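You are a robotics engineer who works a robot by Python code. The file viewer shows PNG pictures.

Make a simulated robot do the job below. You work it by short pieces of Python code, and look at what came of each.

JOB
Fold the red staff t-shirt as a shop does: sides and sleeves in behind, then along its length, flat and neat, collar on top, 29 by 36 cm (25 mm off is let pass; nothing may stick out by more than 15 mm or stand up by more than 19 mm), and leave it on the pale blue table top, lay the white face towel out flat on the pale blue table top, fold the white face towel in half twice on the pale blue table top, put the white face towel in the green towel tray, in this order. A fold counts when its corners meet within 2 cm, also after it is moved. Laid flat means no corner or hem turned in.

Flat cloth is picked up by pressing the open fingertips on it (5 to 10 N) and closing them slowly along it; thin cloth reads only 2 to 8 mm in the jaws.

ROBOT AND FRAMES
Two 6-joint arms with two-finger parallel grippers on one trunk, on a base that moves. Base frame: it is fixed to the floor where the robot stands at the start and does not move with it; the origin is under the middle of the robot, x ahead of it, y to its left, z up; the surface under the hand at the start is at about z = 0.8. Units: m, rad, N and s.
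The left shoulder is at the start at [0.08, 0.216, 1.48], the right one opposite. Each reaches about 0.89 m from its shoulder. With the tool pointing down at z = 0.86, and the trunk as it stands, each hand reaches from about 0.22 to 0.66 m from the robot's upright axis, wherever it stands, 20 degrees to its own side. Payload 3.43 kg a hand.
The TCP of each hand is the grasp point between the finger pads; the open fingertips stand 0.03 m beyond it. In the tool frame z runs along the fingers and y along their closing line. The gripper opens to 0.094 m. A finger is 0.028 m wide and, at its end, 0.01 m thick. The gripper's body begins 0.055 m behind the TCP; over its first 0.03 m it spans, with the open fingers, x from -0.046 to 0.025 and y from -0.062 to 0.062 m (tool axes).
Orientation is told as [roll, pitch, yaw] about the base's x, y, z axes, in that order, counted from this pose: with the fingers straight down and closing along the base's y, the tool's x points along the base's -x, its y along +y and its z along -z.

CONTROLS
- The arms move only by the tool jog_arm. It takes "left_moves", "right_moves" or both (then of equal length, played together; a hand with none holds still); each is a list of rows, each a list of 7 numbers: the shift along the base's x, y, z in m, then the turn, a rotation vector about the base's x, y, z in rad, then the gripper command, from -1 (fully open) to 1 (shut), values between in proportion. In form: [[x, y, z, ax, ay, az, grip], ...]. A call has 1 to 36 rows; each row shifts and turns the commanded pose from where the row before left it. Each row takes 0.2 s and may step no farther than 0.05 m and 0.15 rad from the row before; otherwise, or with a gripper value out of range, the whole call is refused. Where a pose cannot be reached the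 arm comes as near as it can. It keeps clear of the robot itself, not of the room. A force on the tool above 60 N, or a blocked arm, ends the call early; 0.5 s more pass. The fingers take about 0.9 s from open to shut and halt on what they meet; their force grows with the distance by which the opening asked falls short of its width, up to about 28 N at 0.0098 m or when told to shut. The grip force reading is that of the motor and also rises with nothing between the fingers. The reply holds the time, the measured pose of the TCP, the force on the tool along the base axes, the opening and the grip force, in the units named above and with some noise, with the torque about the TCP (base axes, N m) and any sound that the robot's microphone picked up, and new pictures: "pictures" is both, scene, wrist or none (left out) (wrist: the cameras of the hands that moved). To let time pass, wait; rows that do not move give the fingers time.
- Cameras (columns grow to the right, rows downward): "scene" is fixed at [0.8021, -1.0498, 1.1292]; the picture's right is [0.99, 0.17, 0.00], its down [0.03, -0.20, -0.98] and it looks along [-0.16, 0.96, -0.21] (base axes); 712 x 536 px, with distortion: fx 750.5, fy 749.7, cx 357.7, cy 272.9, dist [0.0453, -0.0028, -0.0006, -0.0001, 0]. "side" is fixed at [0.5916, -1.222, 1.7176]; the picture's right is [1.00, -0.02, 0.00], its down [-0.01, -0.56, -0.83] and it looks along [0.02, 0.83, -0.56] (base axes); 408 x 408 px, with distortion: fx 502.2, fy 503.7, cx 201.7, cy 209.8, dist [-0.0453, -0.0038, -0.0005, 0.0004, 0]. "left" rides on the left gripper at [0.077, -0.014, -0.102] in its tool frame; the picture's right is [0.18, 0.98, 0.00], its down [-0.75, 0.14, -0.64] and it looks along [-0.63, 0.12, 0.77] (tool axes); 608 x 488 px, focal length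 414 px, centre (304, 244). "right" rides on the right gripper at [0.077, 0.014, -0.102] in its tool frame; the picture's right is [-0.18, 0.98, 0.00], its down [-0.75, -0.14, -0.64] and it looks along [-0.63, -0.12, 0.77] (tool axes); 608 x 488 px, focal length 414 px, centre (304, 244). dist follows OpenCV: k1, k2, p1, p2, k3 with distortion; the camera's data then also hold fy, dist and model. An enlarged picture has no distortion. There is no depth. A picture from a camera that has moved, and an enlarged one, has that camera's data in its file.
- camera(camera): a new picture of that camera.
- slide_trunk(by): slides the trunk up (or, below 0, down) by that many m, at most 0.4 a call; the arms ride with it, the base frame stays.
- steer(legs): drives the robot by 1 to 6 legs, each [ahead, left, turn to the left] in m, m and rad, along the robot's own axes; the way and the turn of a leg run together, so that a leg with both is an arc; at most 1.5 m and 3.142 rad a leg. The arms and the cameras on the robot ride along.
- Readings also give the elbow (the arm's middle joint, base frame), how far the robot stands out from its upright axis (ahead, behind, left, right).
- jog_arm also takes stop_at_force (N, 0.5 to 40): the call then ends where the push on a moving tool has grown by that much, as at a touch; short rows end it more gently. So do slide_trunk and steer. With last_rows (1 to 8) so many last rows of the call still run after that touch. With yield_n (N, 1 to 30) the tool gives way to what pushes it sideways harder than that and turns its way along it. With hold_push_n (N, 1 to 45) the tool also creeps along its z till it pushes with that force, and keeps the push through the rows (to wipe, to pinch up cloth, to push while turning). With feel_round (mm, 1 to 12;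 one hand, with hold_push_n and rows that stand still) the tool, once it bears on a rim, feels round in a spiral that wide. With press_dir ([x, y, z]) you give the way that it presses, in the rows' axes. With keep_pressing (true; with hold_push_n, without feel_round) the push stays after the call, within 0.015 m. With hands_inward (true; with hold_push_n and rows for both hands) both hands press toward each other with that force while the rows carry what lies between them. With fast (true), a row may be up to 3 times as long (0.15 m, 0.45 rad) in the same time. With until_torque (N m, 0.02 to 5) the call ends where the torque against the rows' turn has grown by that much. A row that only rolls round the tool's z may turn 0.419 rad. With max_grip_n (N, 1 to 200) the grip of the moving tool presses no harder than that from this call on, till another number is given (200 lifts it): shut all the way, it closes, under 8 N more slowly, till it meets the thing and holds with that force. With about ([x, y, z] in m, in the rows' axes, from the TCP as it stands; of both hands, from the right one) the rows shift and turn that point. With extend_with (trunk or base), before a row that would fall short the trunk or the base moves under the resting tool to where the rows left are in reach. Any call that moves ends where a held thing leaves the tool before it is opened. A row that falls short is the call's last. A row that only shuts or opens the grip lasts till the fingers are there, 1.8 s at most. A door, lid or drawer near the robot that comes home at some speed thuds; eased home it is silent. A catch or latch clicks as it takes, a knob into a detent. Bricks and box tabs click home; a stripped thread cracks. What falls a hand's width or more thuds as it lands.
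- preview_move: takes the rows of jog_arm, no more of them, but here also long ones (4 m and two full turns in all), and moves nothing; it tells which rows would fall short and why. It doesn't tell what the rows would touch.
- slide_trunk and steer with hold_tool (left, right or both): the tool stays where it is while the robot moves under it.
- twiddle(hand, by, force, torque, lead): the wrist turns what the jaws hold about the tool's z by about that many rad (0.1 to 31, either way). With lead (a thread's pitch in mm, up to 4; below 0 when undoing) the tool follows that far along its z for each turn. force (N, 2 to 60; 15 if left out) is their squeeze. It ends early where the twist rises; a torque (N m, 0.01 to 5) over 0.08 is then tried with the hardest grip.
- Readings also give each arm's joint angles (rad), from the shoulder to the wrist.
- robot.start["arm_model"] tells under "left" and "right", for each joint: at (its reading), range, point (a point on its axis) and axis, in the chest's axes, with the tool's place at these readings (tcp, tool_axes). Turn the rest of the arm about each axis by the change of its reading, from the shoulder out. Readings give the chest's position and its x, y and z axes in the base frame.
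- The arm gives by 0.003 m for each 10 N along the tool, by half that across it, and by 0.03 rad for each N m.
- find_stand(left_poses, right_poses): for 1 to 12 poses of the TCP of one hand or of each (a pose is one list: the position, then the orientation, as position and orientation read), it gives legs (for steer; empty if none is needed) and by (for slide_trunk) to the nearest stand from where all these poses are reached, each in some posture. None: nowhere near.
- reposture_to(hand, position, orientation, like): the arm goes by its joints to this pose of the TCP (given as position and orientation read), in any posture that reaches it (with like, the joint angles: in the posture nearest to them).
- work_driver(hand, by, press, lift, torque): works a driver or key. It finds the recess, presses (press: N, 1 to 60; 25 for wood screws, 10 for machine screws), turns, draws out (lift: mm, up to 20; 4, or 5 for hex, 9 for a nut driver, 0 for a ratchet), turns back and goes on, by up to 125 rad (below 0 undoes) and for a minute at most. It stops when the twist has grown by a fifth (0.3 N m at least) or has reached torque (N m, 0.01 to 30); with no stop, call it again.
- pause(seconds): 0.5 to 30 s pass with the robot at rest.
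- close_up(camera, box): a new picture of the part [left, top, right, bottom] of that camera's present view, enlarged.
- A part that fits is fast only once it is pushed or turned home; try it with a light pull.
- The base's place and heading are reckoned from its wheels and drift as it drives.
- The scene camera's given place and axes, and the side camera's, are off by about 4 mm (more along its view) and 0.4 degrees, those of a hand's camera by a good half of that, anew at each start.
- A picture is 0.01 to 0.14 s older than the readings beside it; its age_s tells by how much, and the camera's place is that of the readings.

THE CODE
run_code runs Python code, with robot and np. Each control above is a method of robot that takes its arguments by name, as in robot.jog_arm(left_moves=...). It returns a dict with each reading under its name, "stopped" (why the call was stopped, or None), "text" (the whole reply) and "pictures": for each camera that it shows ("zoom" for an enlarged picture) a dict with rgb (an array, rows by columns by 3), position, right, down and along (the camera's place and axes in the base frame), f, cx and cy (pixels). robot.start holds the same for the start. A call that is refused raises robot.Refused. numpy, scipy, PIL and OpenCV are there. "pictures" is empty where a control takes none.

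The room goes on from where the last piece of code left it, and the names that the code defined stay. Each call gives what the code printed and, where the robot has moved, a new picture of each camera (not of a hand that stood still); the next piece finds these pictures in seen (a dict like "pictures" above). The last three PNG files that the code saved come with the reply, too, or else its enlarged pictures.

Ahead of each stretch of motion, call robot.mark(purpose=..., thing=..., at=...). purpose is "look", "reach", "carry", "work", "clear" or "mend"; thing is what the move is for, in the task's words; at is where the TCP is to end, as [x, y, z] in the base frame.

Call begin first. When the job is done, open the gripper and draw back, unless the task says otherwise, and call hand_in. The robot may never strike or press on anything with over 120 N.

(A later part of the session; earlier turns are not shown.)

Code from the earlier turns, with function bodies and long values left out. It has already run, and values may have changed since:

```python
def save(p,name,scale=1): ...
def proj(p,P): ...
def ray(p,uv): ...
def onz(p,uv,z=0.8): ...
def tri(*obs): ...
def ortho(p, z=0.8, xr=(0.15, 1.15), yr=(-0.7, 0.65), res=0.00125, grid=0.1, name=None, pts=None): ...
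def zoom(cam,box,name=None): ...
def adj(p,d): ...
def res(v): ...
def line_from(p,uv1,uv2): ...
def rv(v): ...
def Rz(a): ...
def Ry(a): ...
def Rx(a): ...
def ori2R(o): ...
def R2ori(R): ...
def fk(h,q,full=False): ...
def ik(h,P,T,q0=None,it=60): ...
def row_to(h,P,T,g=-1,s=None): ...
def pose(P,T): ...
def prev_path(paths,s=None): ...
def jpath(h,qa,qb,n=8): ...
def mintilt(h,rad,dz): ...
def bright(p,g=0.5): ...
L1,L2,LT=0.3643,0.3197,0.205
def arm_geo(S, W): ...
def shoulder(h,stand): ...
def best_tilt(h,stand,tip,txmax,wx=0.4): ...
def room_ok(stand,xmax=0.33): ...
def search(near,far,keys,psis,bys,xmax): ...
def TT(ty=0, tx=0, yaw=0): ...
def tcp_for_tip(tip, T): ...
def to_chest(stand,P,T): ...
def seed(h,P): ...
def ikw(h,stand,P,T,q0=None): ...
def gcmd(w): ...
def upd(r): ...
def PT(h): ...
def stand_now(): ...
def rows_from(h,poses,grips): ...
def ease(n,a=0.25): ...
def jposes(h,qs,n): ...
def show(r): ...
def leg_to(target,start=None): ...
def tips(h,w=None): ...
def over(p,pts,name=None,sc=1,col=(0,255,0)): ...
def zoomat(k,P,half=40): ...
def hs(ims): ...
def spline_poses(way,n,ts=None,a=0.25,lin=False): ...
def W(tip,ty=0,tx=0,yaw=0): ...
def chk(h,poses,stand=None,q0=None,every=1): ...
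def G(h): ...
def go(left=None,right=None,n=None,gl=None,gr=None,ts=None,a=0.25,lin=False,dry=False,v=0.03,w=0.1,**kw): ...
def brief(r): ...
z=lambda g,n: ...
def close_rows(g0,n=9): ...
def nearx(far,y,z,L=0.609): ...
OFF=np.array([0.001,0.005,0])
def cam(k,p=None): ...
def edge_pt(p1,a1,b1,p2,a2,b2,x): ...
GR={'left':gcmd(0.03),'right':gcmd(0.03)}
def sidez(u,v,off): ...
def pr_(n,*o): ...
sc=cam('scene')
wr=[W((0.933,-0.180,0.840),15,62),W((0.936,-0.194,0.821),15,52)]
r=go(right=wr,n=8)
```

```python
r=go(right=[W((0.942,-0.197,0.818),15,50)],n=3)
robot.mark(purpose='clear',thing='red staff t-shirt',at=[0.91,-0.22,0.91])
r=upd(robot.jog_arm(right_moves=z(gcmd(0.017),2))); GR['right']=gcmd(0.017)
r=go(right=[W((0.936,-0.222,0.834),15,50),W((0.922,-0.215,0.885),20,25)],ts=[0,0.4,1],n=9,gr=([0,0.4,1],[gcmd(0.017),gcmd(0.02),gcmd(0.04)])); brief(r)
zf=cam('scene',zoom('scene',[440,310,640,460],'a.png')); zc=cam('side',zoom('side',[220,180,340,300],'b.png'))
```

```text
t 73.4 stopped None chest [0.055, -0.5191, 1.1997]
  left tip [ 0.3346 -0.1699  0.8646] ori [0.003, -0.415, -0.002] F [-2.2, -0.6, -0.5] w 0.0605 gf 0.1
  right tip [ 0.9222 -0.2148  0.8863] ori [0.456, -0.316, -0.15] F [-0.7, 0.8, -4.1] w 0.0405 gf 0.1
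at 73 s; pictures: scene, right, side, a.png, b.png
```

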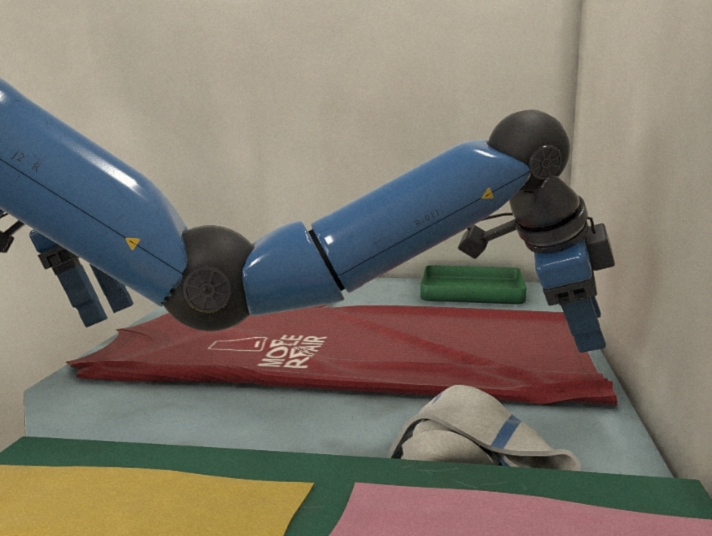

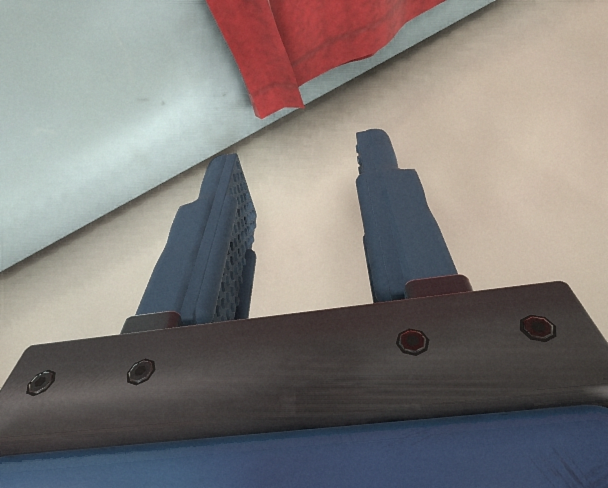

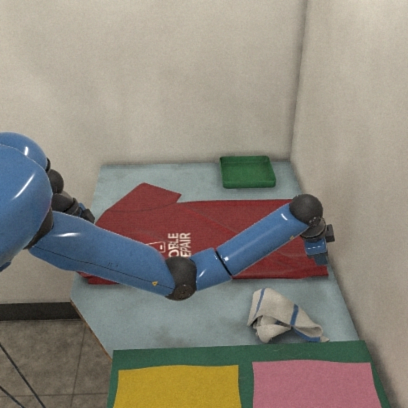

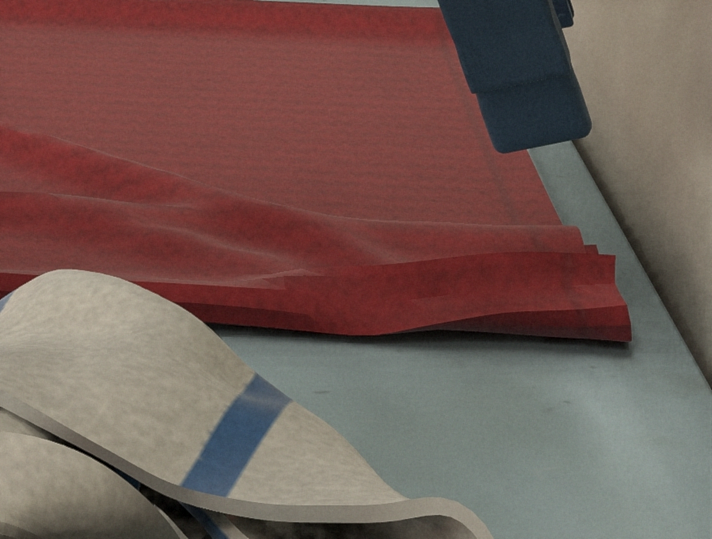

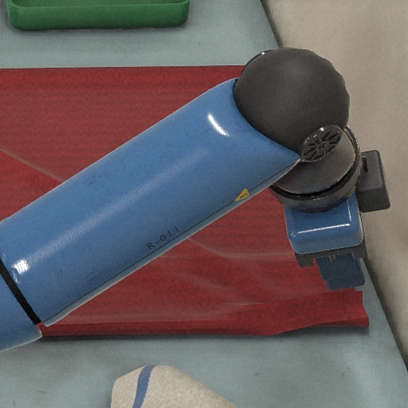

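```python
TYs=np.radians(np.arange(0,41,2.5))
def feas(h,stand,tip,txs):
    best=(9,0,0)
    S=shoulder(h,stand)
    for tx,pen in txs:
        t=np.radians(tx); Z=np.stack([np.sin(TYs),np.cos(TYs)*np.sin(t),-np.cos(TYs)*np.cos(t)],-1)
        D,E,F,b=arm_geo(S,np.array(tip)-(LT+0.03)*Z); j1=(b-stand[2]+np.pi)%(2*np.pi)-np.pi
        if h=='right': j1=-j1
        ang=np.arccos((F*Z).sum(-1))
        ok=(D<0.677)&(D>0.27)&(j1>np.radians(-53))&(j1<np.radians(100))&(ang<1.97)&((E[:,2]>0.88)|(E[:,0]<0.15))
        if ok.any():
            i=np.argmax(ok); c=TYs[i]+pen
            if c<best[0]: best=(c,round(np.degrees(TYs[i])),tx)
    return best
def search2(keys,psis,bys,xmax=0.33,top=4):
    res=[]
    for ps in np.radians(psis):
      for bx0 in np.arange(0.12,-0.05,-0.01):
        if room_ok((bx0,-0.3,ps,1.3),xmax): break
      for bx in [bx0,bx0-0.03]:
       for by in bys:
        if not room_ok((bx,by,ps,1.3),xmax): continue
        for zs in np.arange(1.1,1.5,0.04):
            stand=(bx,by,ps,zs); cs=[]
            for h,tip,txs in keys:
                cs.append(feas(h,stand,tip,txs))
                if cs[-1][0]>=9: break
            else:
                res.append((round(max(x[0] for x in cs)+0.2*sum(x[0] for x in cs),2),np.round([bx,by,np.degrees(ps),zs],2).tolist(),[x[1:] for x in cs]))
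    res.sort(key=lambda x:x[0]); print(len(res))
    for x in res[:top]: print('  ',x)
    return res
y0n,y0f=0.058,0.070
fr=lambda lst: [(t,abs(t-lst[0])*0.01) for t in lst]
KP=[('left',(0.335,y0n,0.802),fr([0])),('right',(0.93,y0f,0.802),fr([0]))]
KA=[('left',(0.335,y0n-0.24,1.04),fr([-20,0,-40,-60])),('right',(0.93,y0f-0.22,1.02),fr([-20,0,-40,-60]))]
KM=[('left',(0.335,y0n-0.11,0.90),fr([-40,-30,-20,-50])),('right',(0.93,y0f-0.11,0.89),fr([-65,-55]))]
KE=[('left',(0.335,y0n-0.01,0.82),fr([-45,-35,-25])),('right',(0.93,y0f-0.01,0.82),fr([-50,-40]))]
bys=np.arange(-0.65,0.12,0.03)
for nm,K in [('P',KP),('A',KA),('M+E',KM+KE),('A+M',KA+KM),('A+M+E',KA+KM+KE),('P+M+E',KP+KM+KE)]:
    print(nm); search2(K,[50,60,70,80,90],bys,top=3)
```

```text
P
156
   (np.float64(0.47), [0.05, -0.29, 80.0, 1.18], [(15, 0), (20, 0)])
   (np.float64(0.49), [0.03, -0.17, 60.0, 1.18], [(20, 0), (20, 0)])
   (np.float64(0.52), [0.03, -0.17, 60.0, 1.22], [(15, 0), (22, 0)])
A
902
   (np.float64(0.51), [0.02, -0.17, 50.0, 1.26], [(0, -60), (10, -20)])
   (np.float64(0.51), [0.03, -0.23, 60.0, 1.34], [(0, -60), (10, -20)])
   (np.float64(0.51), [0.03, -0.32, 70.0, 1.42], [(10, -40), (18, -20)])
M+E
47
   (np.float64(0.95), [0.03, -0.11, 60.0, 1.1], [(22, -50), (22, -65), (25, -45), (32, -50)])
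   (np.float64(0.96), [0.03, -0.11, 60.0, 1.14], [(18, -50), (22, -65), (20, -45), (35, -50)])
   (np.float64(0.96), [0.05, -0.2, 80.0, 1.14], [(28, -50), (20, -65), (25, -45), (25, -40)])
A+M
18
   (np.float64(1.17), [0.02, -0.17, 50.0, 1.14], [(12, -60), (12, -20), (22, -50), (38, -55)])
   (np.float64(1.19), [0.02, -0.17, 50.0, 1.18], [(7, -60), (12, -20), (18, -50), (40, -55)])
   (np.float64(1.19), [0.03, -0.23, 60.0, 1.14], [(20, -60), (10, -20), (32, -40), (40, -65)])
A+M+E
0
P+M+E
16
   (np.float64(1.29), [0.05, -0.23, 80.0, 1.14], [(40, 0), (10, 0), (32, -40), (25, -65), (28, -45), (30, -40)])
   (np.float64(1.3), [0.05, -0.23, 80.0, 1.1], [(40, 0), (10, 0), (38, -40), (22, -65), (30, -45), (28, -40)])
   (np.float64(1.31), [0.03, -0.2, 70.0, 1.1], [(32, 0), (15, 0), (28, -50), (28, -65), (28, -45), (40, -50)])
at 73 s; pictures: none, as the robot has not moved
```

```python
def as_now(stand,w):
    # the world pose that a hand must take now, so as to be at w once the robot is at stand
    Pc,Tc=to_chest(stand,*w); bx,by,ps,zs=stand_now(); R=Rz(ps); return (R@Pc+[bx,by,zs],R@Tc)
S2=(0.045,-0.175,np.radians(62),1.1997)
wl=as_now(S2,W((0.34,0.058,0.86),22)); wr=as_now(S2,W((0.88,0.07,0.875),20))
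print(wl[0],wr[0])
go([wl],[wr],dry=True)
robot.mark(purpose='reach',thing='red staff t-shirt',at=[0.325,0.058,0.835])
r=go([wl],[wr],gl=gcmd(0.044),gr=gcmd(0.044),v=0.04); brief(r)
if r:
    leg=leg_to(S2,stand_now()[:3]); print(leg)
    r=upd(robot.steer(legs=[leg])); brief(r); print(stand_now())
```

```text
[ 0.25166179 -0.20904533  0.8928727 ] [ 0.76175171 -0.02846563  0.90780805]
left err 0.0136 J1 -0.91..-0.86 elbow 1.89..2.17 roll 0.07..0.22 wrist -2.01..-1.97 J7 -0.41..-0.12
right err 0.0000 J1 0.60..1.09 elbow 1.20..1.33 roll -0.16..0.26 wrist -1.74..-1.59 J7 0.43..0.44
n 11 left hand would fall short: row 7, 9 (row 7: joint 5 at its end (1 is at the shoulder); short by 0.01 m and 0.035 rad; the last pose is in reach with the trunk moved by 0.05 m; with extend_with the robot looks for a place from which the rows are in reach)
n 8 left hand would fall short: row 5, 7 (row 5: joint 5 at its end (1 is at the shoulder); short by 0.013 m and 0.052 rad; the last pose is in reach with the trunk moved by 0.05 m; with extend_with the robot looks for a place from which the rows are in reach)
not moved
at 73 s; pictures: scene, side
```

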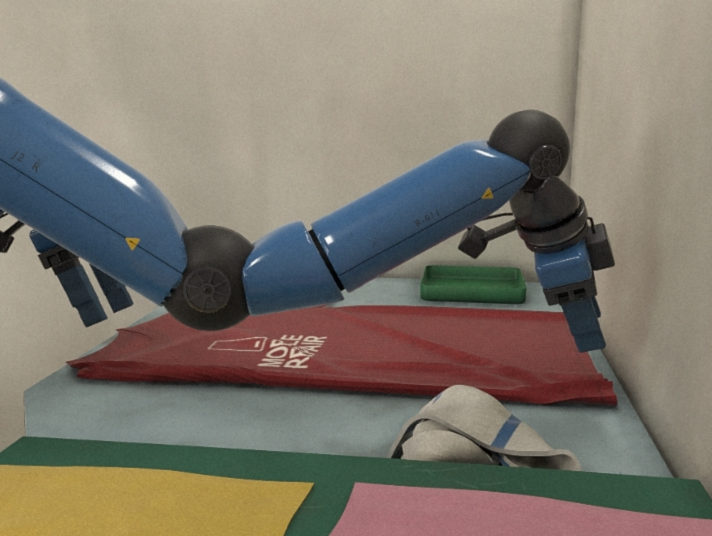

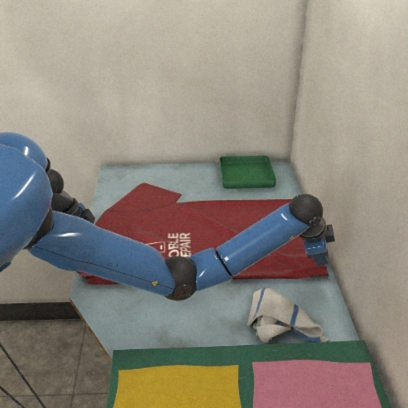

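```python
wl=as_now(S2,W((0.345,0.058,0.855),29))
r=go([wl],[wr],gl=gcmd(0.044),gr=gcmd(0.044),v=0.04); brief(r)
if r:
    leg=leg_to(S2,stand_now()[:3]); print(leg)
    r=upd(robot.steer(legs=[leg])); brief(r); print(stand_now())
```

```text
t 75.6 stopped None chest [0.0552, -0.5192, 1.1997]
  left tip [ 0.2677 -0.2038  0.8553] ori [-0.002, -0.511, 0.319] F [1.9, 2.6, 2.1] w 0.0446 gf 0.1
  right tip [ 0.7718 -0.0251  0.8747] ori [0.004, -0.347, 0.318] F [0.2, -1.3, -1.3] w 0.0443 gf 0.1
[0.3237200602417579, 0.1216023957811121, -0.31797057111819615]
t 79.1 stopped None chest [0.045, -0.1768, 1.1997]
  left tip [0.3452 0.0571 0.8558] ori [-0.002, -0.511, 0.002] F [-0.7, 0.4, 1.0] w 0.0446 gf 0.0
  right tip [0.8803 0.0689 0.8751] ori [0.007, -0.347, -0.002] F [-0.4, 0.6, -1.4] w 0.0443 gf 0.0
(0.045, -0.1768, np.float64(1.0824154605501473), 1.1997)
at 79 s; pictures: scene, right, left, side
```

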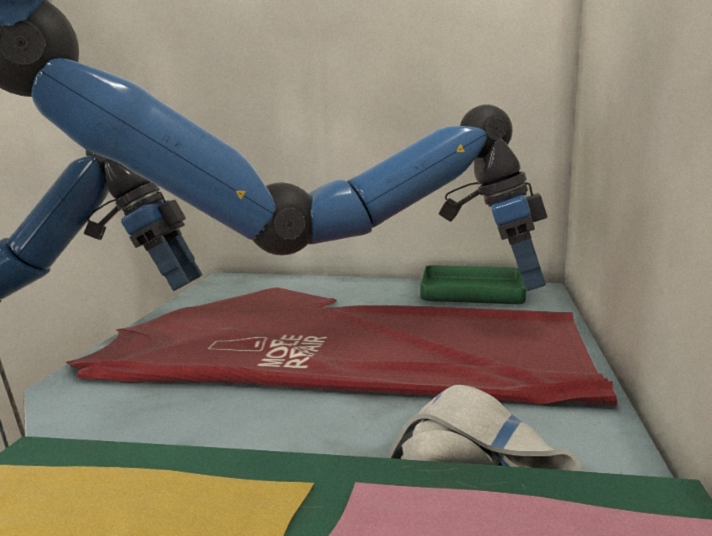

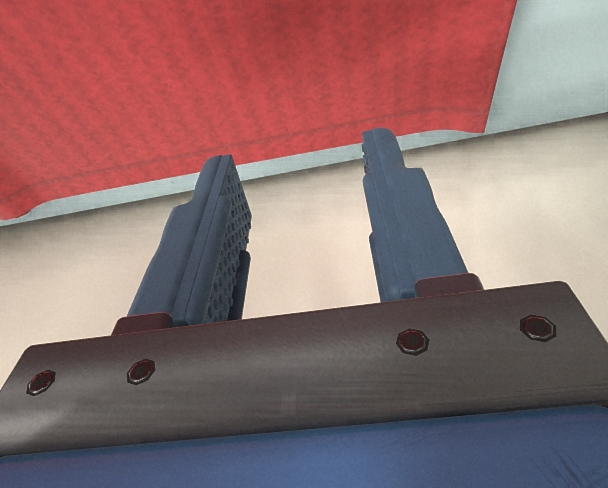

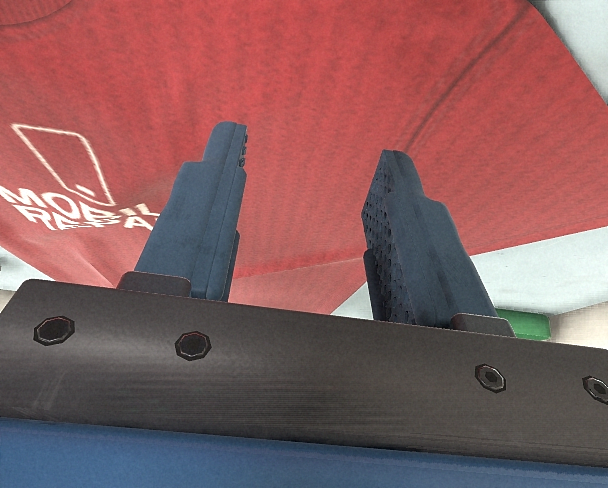

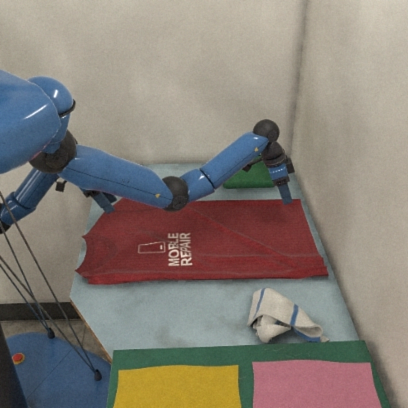

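```python
V3={k:dict(v) for k,v in seen.items()}
zS=cam('side',zoom('side',[60,150,340,330]))
ortho(zS,z=0.805,xr=(0.2,1.02),yr=(-0.35,0.4),res=0.001,name='a.png',grid=0.05)
print('hemL wrist',onz(seen['right'],(484,133),0.802).round(4),onz(seen['right'],(517,0),0.802).round(4),'hem mid',onz(seen['right'],(300,152),0.802).round(4),'table edge',onz(seen['right'],(607,113),0.798).round(4),onz(seen['right'],(300,170),0.798).round(4))
print('shoulder L',onz(seen['left'],(527,0),0.802).round(4),onz(seen['left'],(607,105),0.802).round(4))
row=[over(cam('scene',zoomat('scene',PT(h)[0],45)) if False else (lambda p:(p.update(position=p['position']+OFF) or p))(zoomat('scene',PT(h)[0],45)),tips(h)) for h in ['left','right']]
save(hs(row),'b.png')
zz=zoom('scene',[300,280,640,420],'c.png')
```

```text
hemL wrist [0.962  0.1705 0.802 ] [0.881  0.1687 0.802 ] hem mid [0.951  0.0596 0.802 ] table edge [0.9674 0.2438 0.798 ] [0.9719 0.0561 0.798 ]
shoulder L [0.3064 0.1234 0.802 ] [0.344  0.1896 0.802 ]
at 79 s; pictures: a.png, b.png, c.png
```

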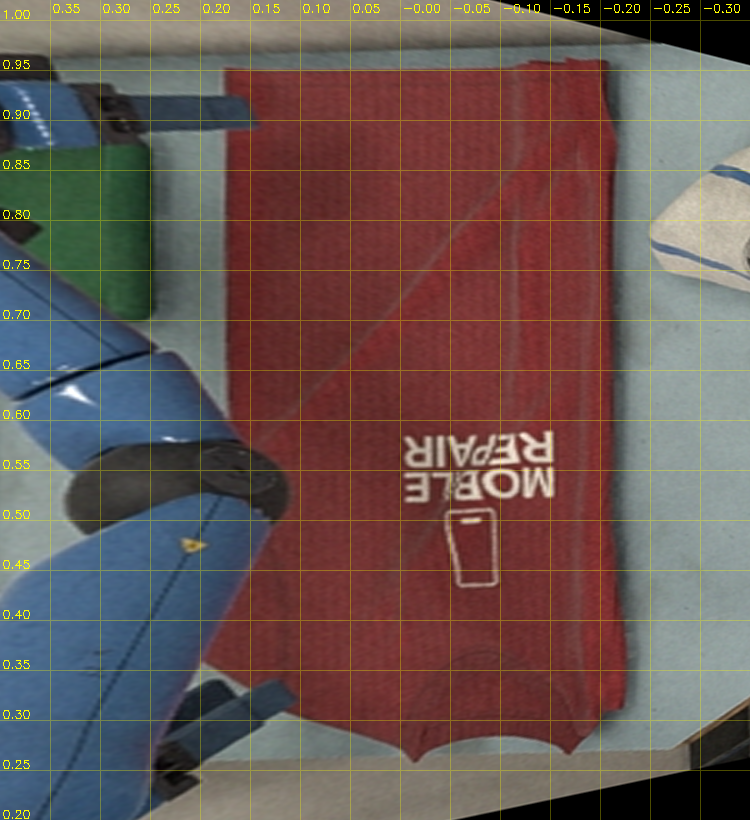

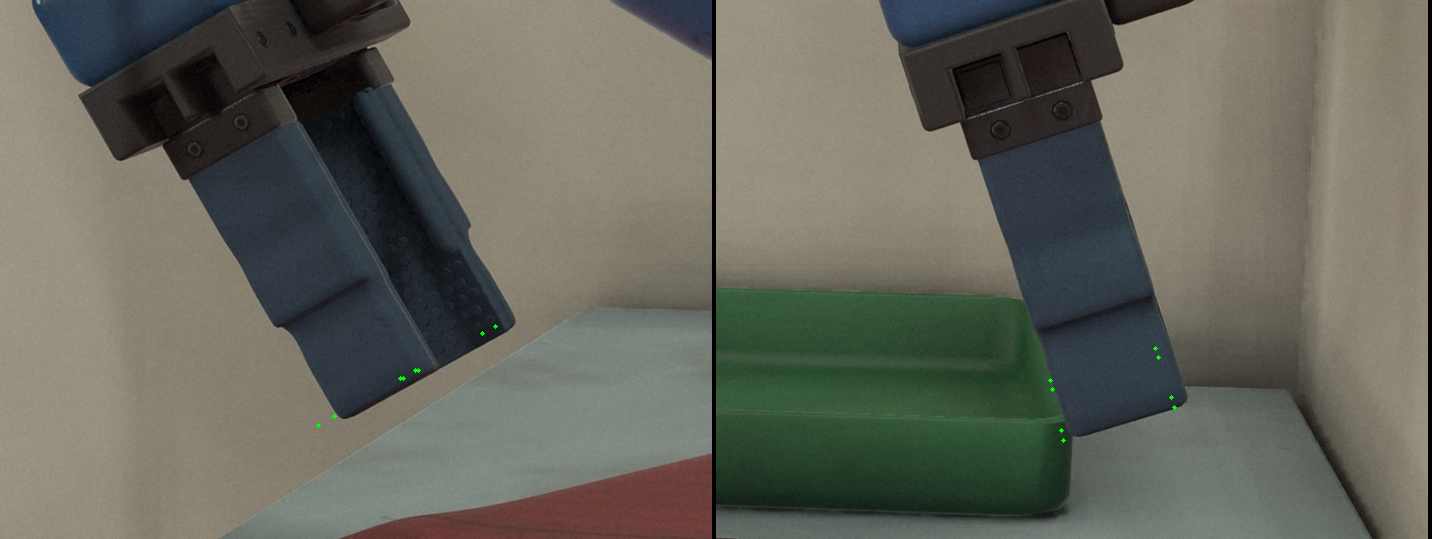

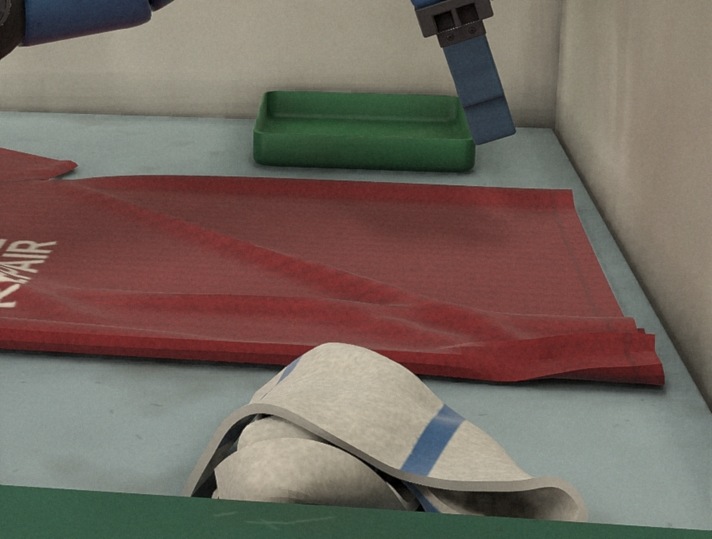

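```python
OFF=np.array([-0.001,0.003,0])
wl=[W((0.327,0.060,0.806),23)]; wr=[W((0.932,0.076,0.806),21)]
go(wl,wr,dry=True)
r=go(wl,wr,v=0.02); brief(r)
if r:
    r=upd(robot.jog_arm(left_moves=z(GR['left'],5),right_moves=z(GR['right'],5),hold_push_n=7,press_dir=[0,0,-1])); brief(r)
```

```text
left err 0.0000 J1 -0.90..-0.89 elbow 2.15..2.21 roll 0.08..0.09 wrist -1.92..-1.89 J7 -0.15..-0.13
right err 0.0001 J1 0.61..0.62 elbow 0.71..1.13 roll -0.16..-0.15 wrist -1.67..-1.36 J7 0.44..0.47
n 4 every row is in reach
t 81.5 stopped None chest [0.0452, -0.1753, 1.1997]
  left tip [0.3279 0.0615 0.8051] ori [0.002, -0.403, -0.002] F [-0.3, 1.6, 1.5] w 0.0446 gf 0.0
  right tip [0.9321 0.0767 0.8051] ori [-0.002, -0.366, 0.002] F [-0.2, 2.8, -2.0] w 0.0443 gf 0.1
t 82.7 stopped None chest [0.0436, -0.1759, 1.1999]
  left tip [0.3272 0.0613 0.8024] ori [0.004, -0.412, -0.002] F [1.5, 2.3, 7.2] w 0.0443 gf 0.1
  right tip [0.9323 0.0769 0.8018] ori [0.0, -0.372, 0.0] F [-1.8, 0.0, 5.8] w 0.0443 gf 0.1
at 83 s; pictures: scene, right, left, side
```

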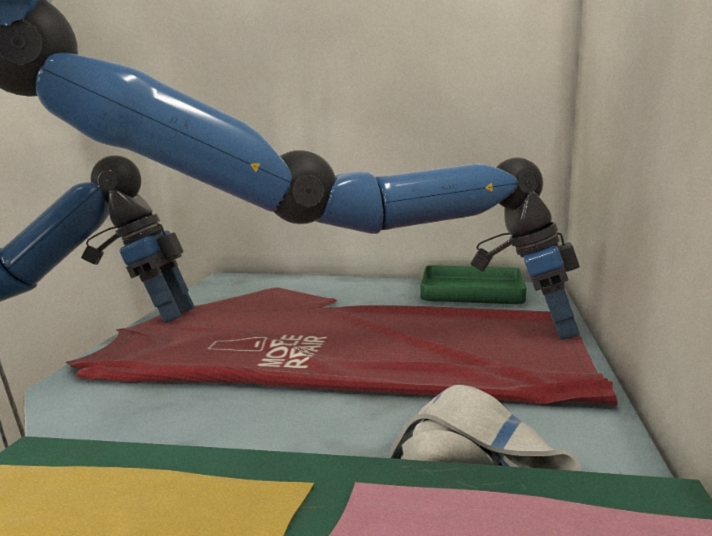

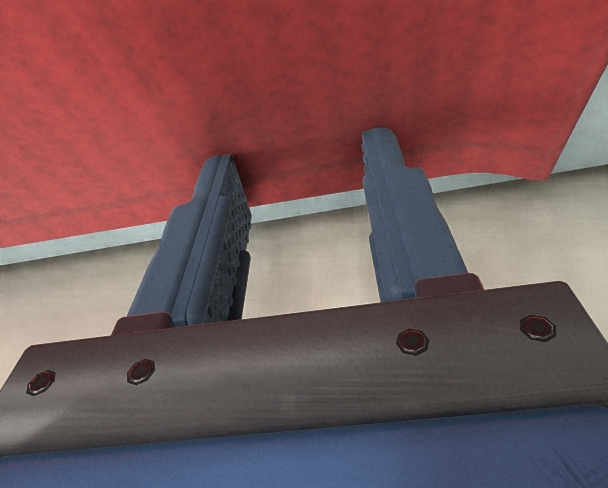

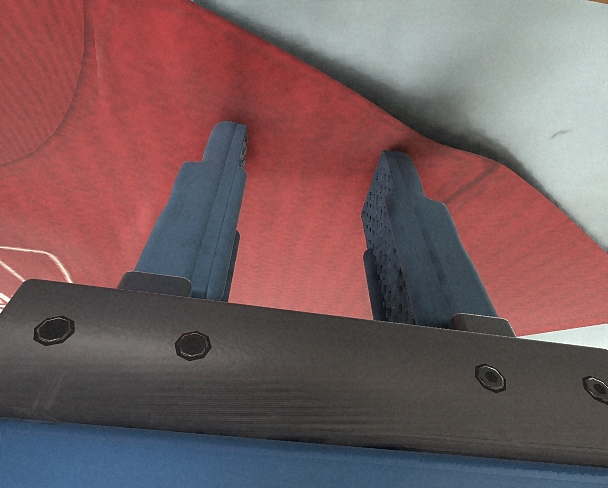

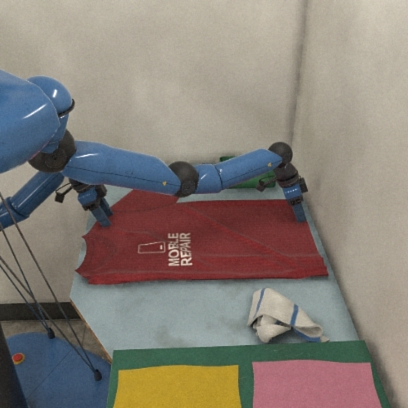

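```python
def close_shift(g0,d,n=8):
    gs=np.linspace(g0,gcmd(0.005),n+1)[1:]
    return [[d[0]/n,d[1]/n,0,0,0,0,float(g)] for g in gs]+[[0,0,0,0,0,0,1.0]]*2
rows=close_shift(GR['left'],(0,-0.017))
print(robot.preview_move(left_moves=rows,right_moves=rows)['text'])
r=upd(robot.jog_arm(left_moves=rows,right_moves=rows,hold_push_n=7,press_dir=[0,0,-1])); brief(r)
GR={'left':1.0,'right':1.0}
z1=zoomat('scene',PT('right')[0]-[0,0,0.02],45); z2=zoomat('scene',PT('left')[0]-[0,0,0.02],45)
```

```text
every row is in reach
t 89.7 stopped None chest [0.0432, -0.1756, 1.1997]
  left tip [0.327  0.0443 0.8024] ori [0.0, -0.41, 0.002] F [2.4, 2.1, 6.7] w 0.0038 gf 28.2
  right tip [0.932  0.0618 0.8018] ori [0.005, -0.37, 0.0] F [-0.2, 4.5, 6.8] w 0.0073 gf 3.4
at 90 s; pictures: scene, right, left, side, 318_zoom.png, 319_zoom.png
```

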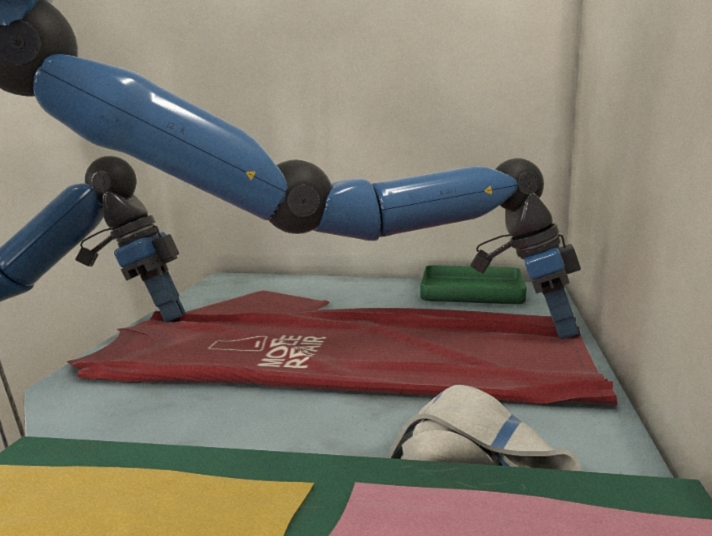

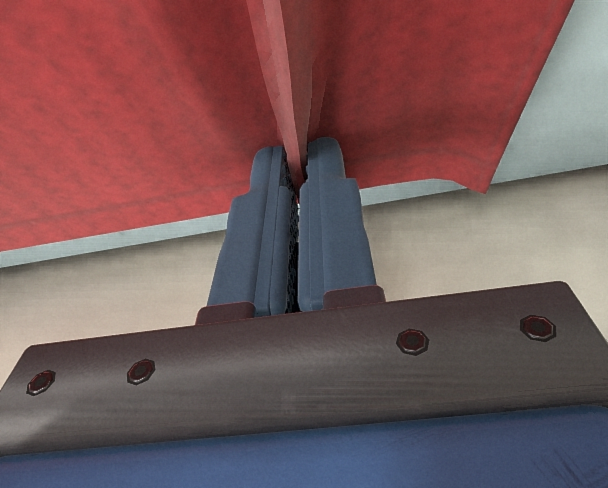

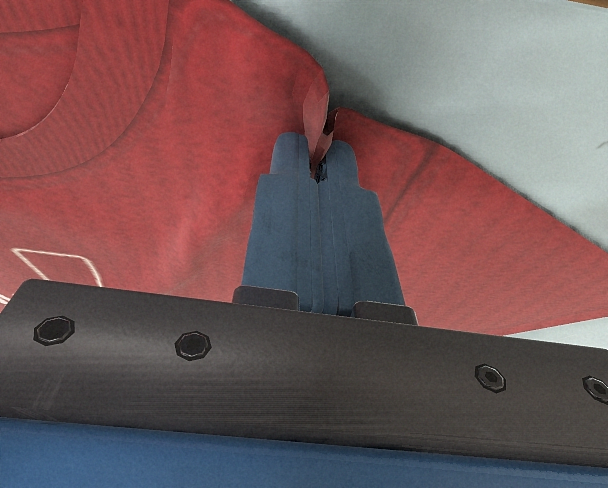

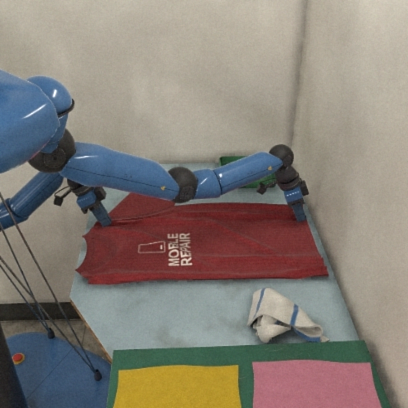

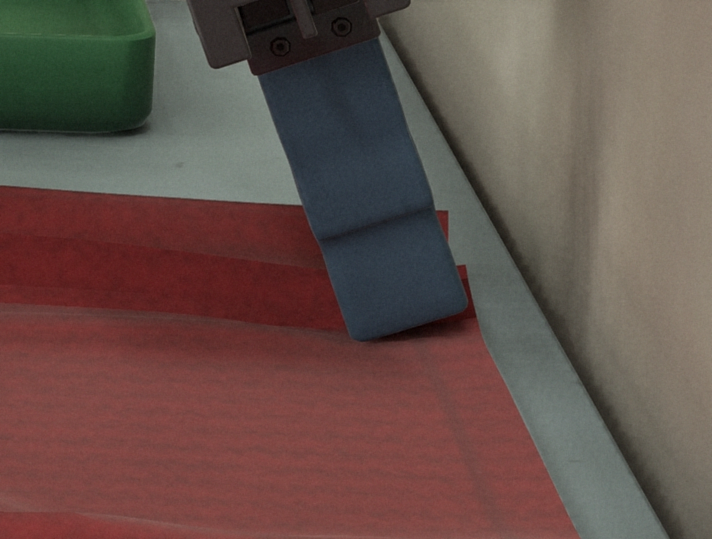

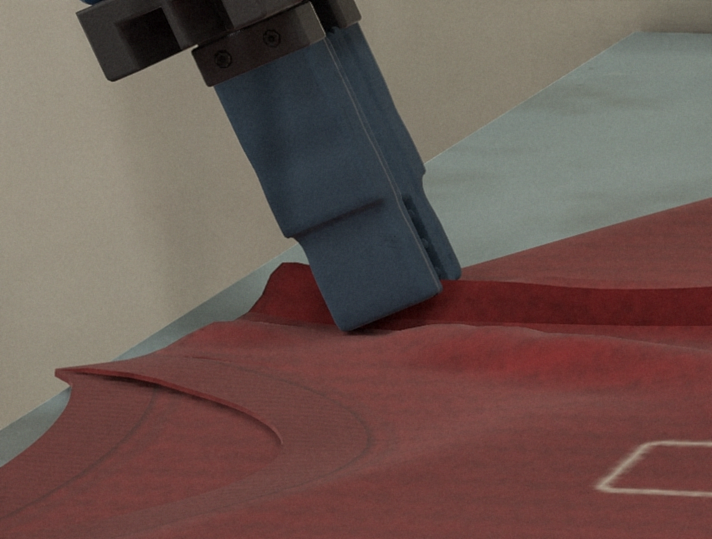

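```python
rows=[[0,0,0.003,0,0,0,1.0],[0,0,0,0,0,0,1.0],[0,0,0,0,0,0,1.0]]
r=upd(robot.jog_arm(left_moves=rows,right_moves=rows)); brief(r)
```

```text
t 90.4 stopped None chest [0.0439, -0.1754, 1.1996]
  left tip [0.3271 0.0446 0.8027] ori [0.0, -0.405, 0.002] F [1.2, 1.6, 2.9] w 0.0035 gf 28.2
  right tip [0.9318 0.0614 0.802 ] ori [0.005, -0.368, 0.0] F [1.7, 5.0, 4.8] w 0.0073 gf 3.5
at 90 s; pictures: scene, side
```

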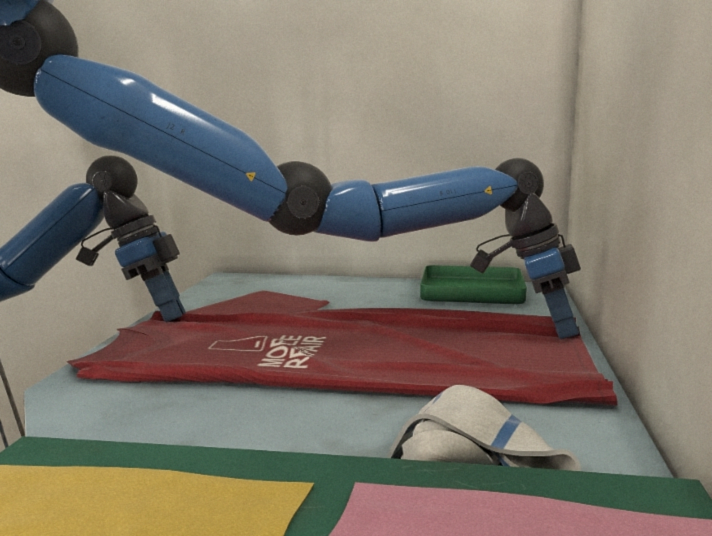

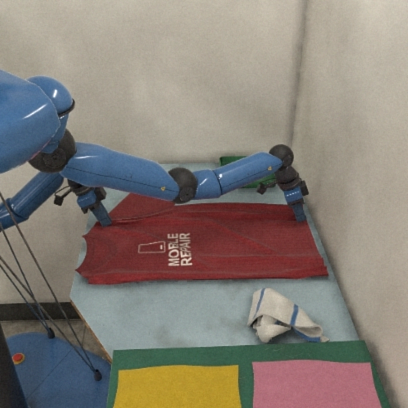

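```python
r=upd(robot.jog_arm(right_moves=[[0,0,0,0,0,0,gcmd(0.013)],[0,0,0,0,0,0,1.0],[0,0,0,0,0,0,1.0]])); brief(r)
zr=zoom('right',[200,60,400,220])
```

```text
t 97.6 stopped None chest [0.0448, -0.1754, 1.1997]
  left tip [0.3273 0.0446 0.8026] ori [0.0, -0.401, 0.002] F [0.4, 1.7, 4.2] w 0.0038 gf 28.2
  right tip [0.9316 0.0622 0.8027] ori [0.007, -0.368, -0.002] F [-1.9, 0.6, -0.3] w 0.0049 gf 3.6
at 98 s; pictures: scene, side, 324_zoom.png
```

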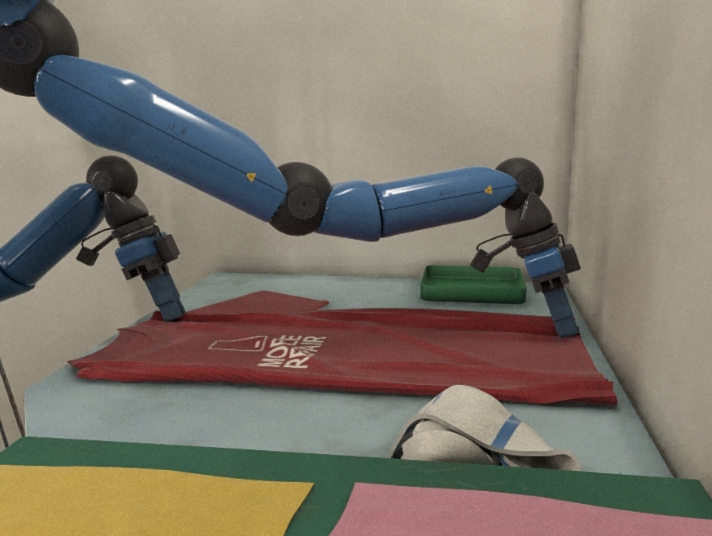

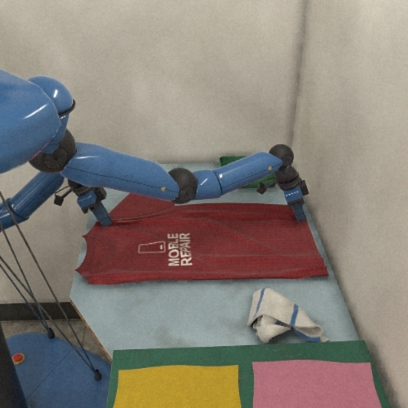

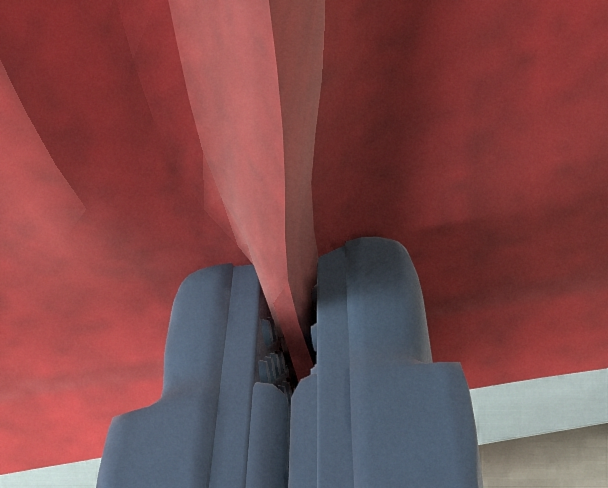

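```python
def nf(u):
    far=np.array([0.930,0.060-0.235*(1-u),0.818+0.185*(1-u)]); y=0.043-0.27*(1-u); z_=0.816+0.236*(1-u)
    return np.array([nearx(far,y,z_,0.606),y,z_]),far
def keys(us,ntx,ftx):
    K=[]
    for u,a,b in zip(us,ntx,ftx):
        n_,f_=nf(u); K+=[('left',n_,fr(a)),('right',f_,fr(b))]
    return K
def search3(K,bys,zss,ps=62,bxs=(0.045,),top=4):
    res=[]
    for bx in bxs:
      for by in bys:
        for zs in zss:
            stand=(bx,by,np.radians(ps),zs); cs=[feas(h,stand,t,x) for h,t,x in K]
            if max(c[0] for c in cs)<9: res.append((round(max(x[0] for x in cs)+0.2*sum(x[0] for x in cs),2),np.round([bx,by,zs],3).tolist(),[x[1:] for x in cs]))
    res.sort(key=lambda x:x[0]); print(len(res))
    for x in res[:top]: print('  ',x)
bys=np.arange(-0.4,0,0.015); zss=np.arange(1.08,1.45,0.02)
print('upper'); search3(keys([0,0.25,0.5],[[-55,-45,-65]]*3,[[-30,-15,0,-45]]*3),bys,zss)
print('lower'); search3(keys([0.5,0.72,1],[[-55,-45,-65],[-55,-45],[-50,-40]],[[-65,-55],[-68,-60],[-50,-42]]),bys,zss)
print('lower, bx up to .07'); search3(keys([0.5,0.72,1],[[-55,-45,-65],[-55,-45],[-50,-40]],[[-65,-55],[-68,-60],[-50,-42]]),bys,zss,bxs=(0.06,0.07))
print('here'); 
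for u in [0.75,0.6,0.5,0.4,0.3]:
    n_,f_=nf(u); print(u,feas('left',stand_now(),n_,fr([-30,-45,-55,-65,-75])),feas('right',stand_now(),f_,fr([-30,-15,0,-45])))
```

```text
upper
171
   (np.float64(0.72), [0.045, -0.265, 1.22], [(5, -65), (7, -30), (12, -65), (12, -30), (22, -55), (22, -30)])
   (np.float64(0.73), [0.045, -0.265, 1.2], [(7, -65), (7, -30), (12, -65), (12, -30), (22, -55), (22, -30)])
   (np.float64(0.73), [0.045, -0.265, 1.24], [(5, -65), (7, -30), (10, -65), (15, -30), (20, -55), (15, -15)])
   (np.float64(0.74), [0.045, -0.265, 1.18], [(7, -65), (7, -30), (12, -65), (12, -30), (18, -65), (12, -15)])
lower
38
   (np.float64(0.97), [0.045, -0.13, 1.08], [(7, -65), (15, -65), (22, -55), (25, -68), (25, -50), (25, -42)])
   (np.float64(0.97), [0.045, -0.13, 1.1], [(7, -65), (18, -65), (20, -55), (25, -68), (25, -50), (25, -42)])
   (np.float64(1.0), [0.045, -0.13, 1.14], [(5, -65), (18, -65), (18, -55), (25, -60), (20, -50), (28, -42)])
   (np.float64(1.01), [0.045, -0.13, 1.12], [(5, -65), (18, -65), (18, -55), (28, -68), (22, -50), (28, -42)])
lower, bx up to .07
128
   (np.float64(0.78), [0.07, -0.115, 1.14], [(2, -65), (10, -65), (18, -55), (20, -68), (20, -50), (20, -42)])
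   (np.float64(0.8), [0.07, -0.115, 1.1], [(5, -65), (10, -65), (20, -55), (18, -68), (25, -50), (18, -42)])
   (np.float64(0.8), [0.07, -0.115, 1.12], [(5, -65), (10, -65), (18, -55), (15, -60), (22, -50), (20, -42)])
   (np.float64(0.82), [0.06, -0.115, 1.1], [(5, -65), (10, -65), (20, -55), (20, -68), (25, -50), (20, -42)])
here
0.75 (np.float64(0.4363323129985824), 25, -30) (np.float64(0.3490658503988659), 20, -30)
0.6 (np.float64(0.49906585039886586), 20, -45) (np.float64(0.2617993877991494), 15, -30)
0.5 (np.float64(0.45), 0, -75) (np.float64(0.17453292519943295), 10, -30)
0.4 (np.float64(0.4372664625997165), 5, -65) (np.float64(0.1308996938995747), 7, -30)
0.3 (np.float64(0.3936332312998583), 2, -65) (np.float64(0.08726646259971647), 5, -30)
at 98 s; pictures: none, as the robot has not moved
```

```python
robot.mark(purpose='work',thing='red staff t-shirt',at=[0.33,-0.20,1.06])
wl=[W((0.327,0.035,0.832),23,-14),W((0.325,-0.02,0.905),18,-55)]; wr=[W((0.932,0.048,0.830),21,-6),W((0.931,-0.005,0.895),20,-25)]
go(wl,wr,ts=[0,0.28,1],dry=True,w=0.12)
r=go(wl,wr,ts=[0,0.28,1],w=0.12); brief(r)
```

```text
left err 0.0038 J1 -0.93..-0.65 elbow 2.00..2.17 roll 0.09..1.14 wrist -2.01..-1.90 J7 -0.10..0.38
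right err 0.0000 J1 0.61..0.65 elbow 0.79..0.81 roll -0.54..-0.16 wrist -1.68..-1.40 J7 0.29..0.44
n 11 every row is in reach
t 100.4 stopped None chest [0.0453, -0.1752, 1.1997]
  left tip [ 0.3254 -0.0202  0.9044] ori [-0.988, -0.18, 0.262] F [2.1, 2.2, 1.3] w 0.0035 gf 27.9
  right tip [ 0.9312 -0.0073  0.8889] ori [-0.473, -0.312, 0.161] F [-1.3, 1.0, -3.3] w 0.0046 gf 3.4
at 101 s; pictures: scene, right, left, side
```

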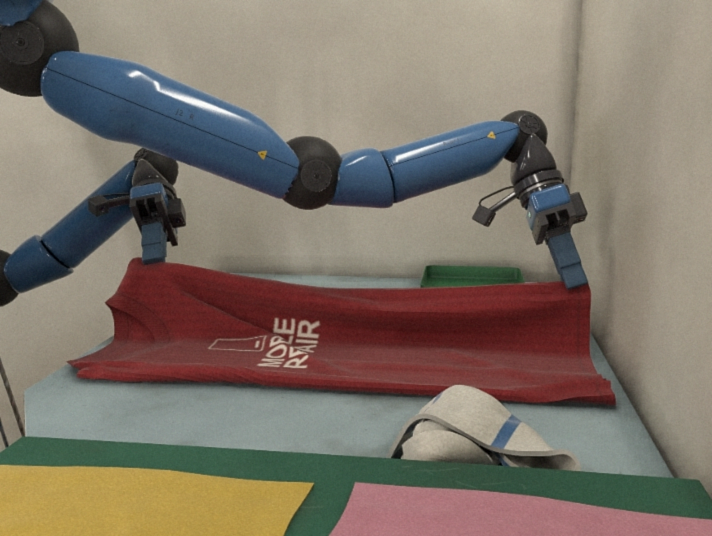

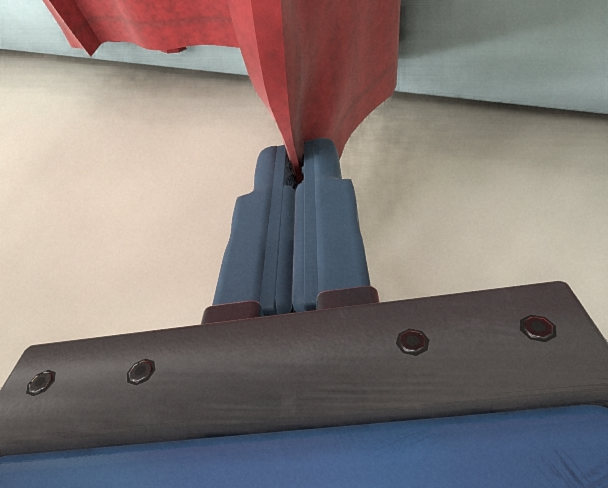

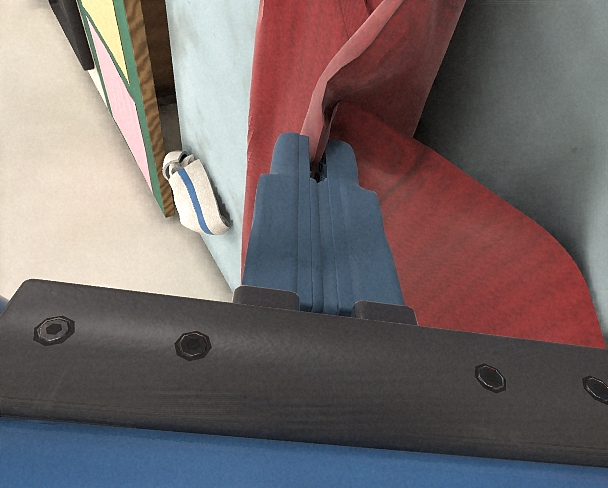

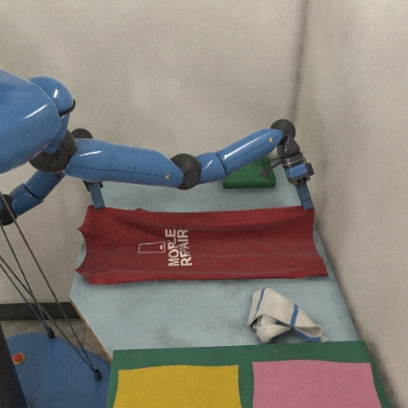

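```python
s=stand_now(); leg=leg_to((s[0],s[1]-0.09,s[2]),s[:3]); r=upd(robot.steer(legs=[leg])); brief(r)
n0,f0=nf(0.05); n1,f1=nf(0.33)
f0=np.array([0.930,-0.165,0.995]); n0=np.array([nearx(f0,-0.21,1.05,0.607),-0.21,1.05])
f1=np.array([0.931,-0.125,0.945]); n1=np.array([nearx(f1,-0.152,0.978,0.607),-0.152,0.978])
wl=[W(n1,17,-62),W(n0,12,-68)]; wr=[W(f1,19,-28),W(f0,16,-30)]
go(wl,wr,dry=True,v=0.02)
r=go(wl,wr,v=0.02); brief(r)
```

```text
t 102.9 stopped None chest [0.0454, -0.2654, 1.1997]
  left tip [ 0.3261 -0.1109  0.9039] ori [-0.988, -0.18, 0.26] F [2.0, 1.5, 2.4] w 0.0035 gf 27.9
  right tip [ 0.932  -0.0991  0.8895] ori [-0.47, -0.314, 0.155] F [0.2, 1.2, -1.9] w 0.0046 gf 3.0
left err 0.0001 J1 -0.84..-0.65 elbow 2.01..2.11 roll 1.15..1.38 wrist -1.96..-1.89 J7 0.39..0.87
right err 0.0001 J1 0.61..0.69 elbow 0.79..0.94 roll -0.62..-0.55 wrist -1.91..-1.67 J7 0.06..0.28
n 12 every row is in reach
t 106.3 stopped None chest [0.0454, -0.2657, 1.1997]
  left tip [ 0.3273 -0.21    1.0496] ori [-1.196, -0.084, 0.197] F [3.2, 2.5, 0.6] w 0.0035 gf 27.8
  right tip [ 0.9296 -0.1654  0.9954] ori [-0.536, -0.244, 0.141] F [-0.8, 1.5, -3.5] w 0.0046 gf 3.3
at 107 s; pictures: scene, right, left, side
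```

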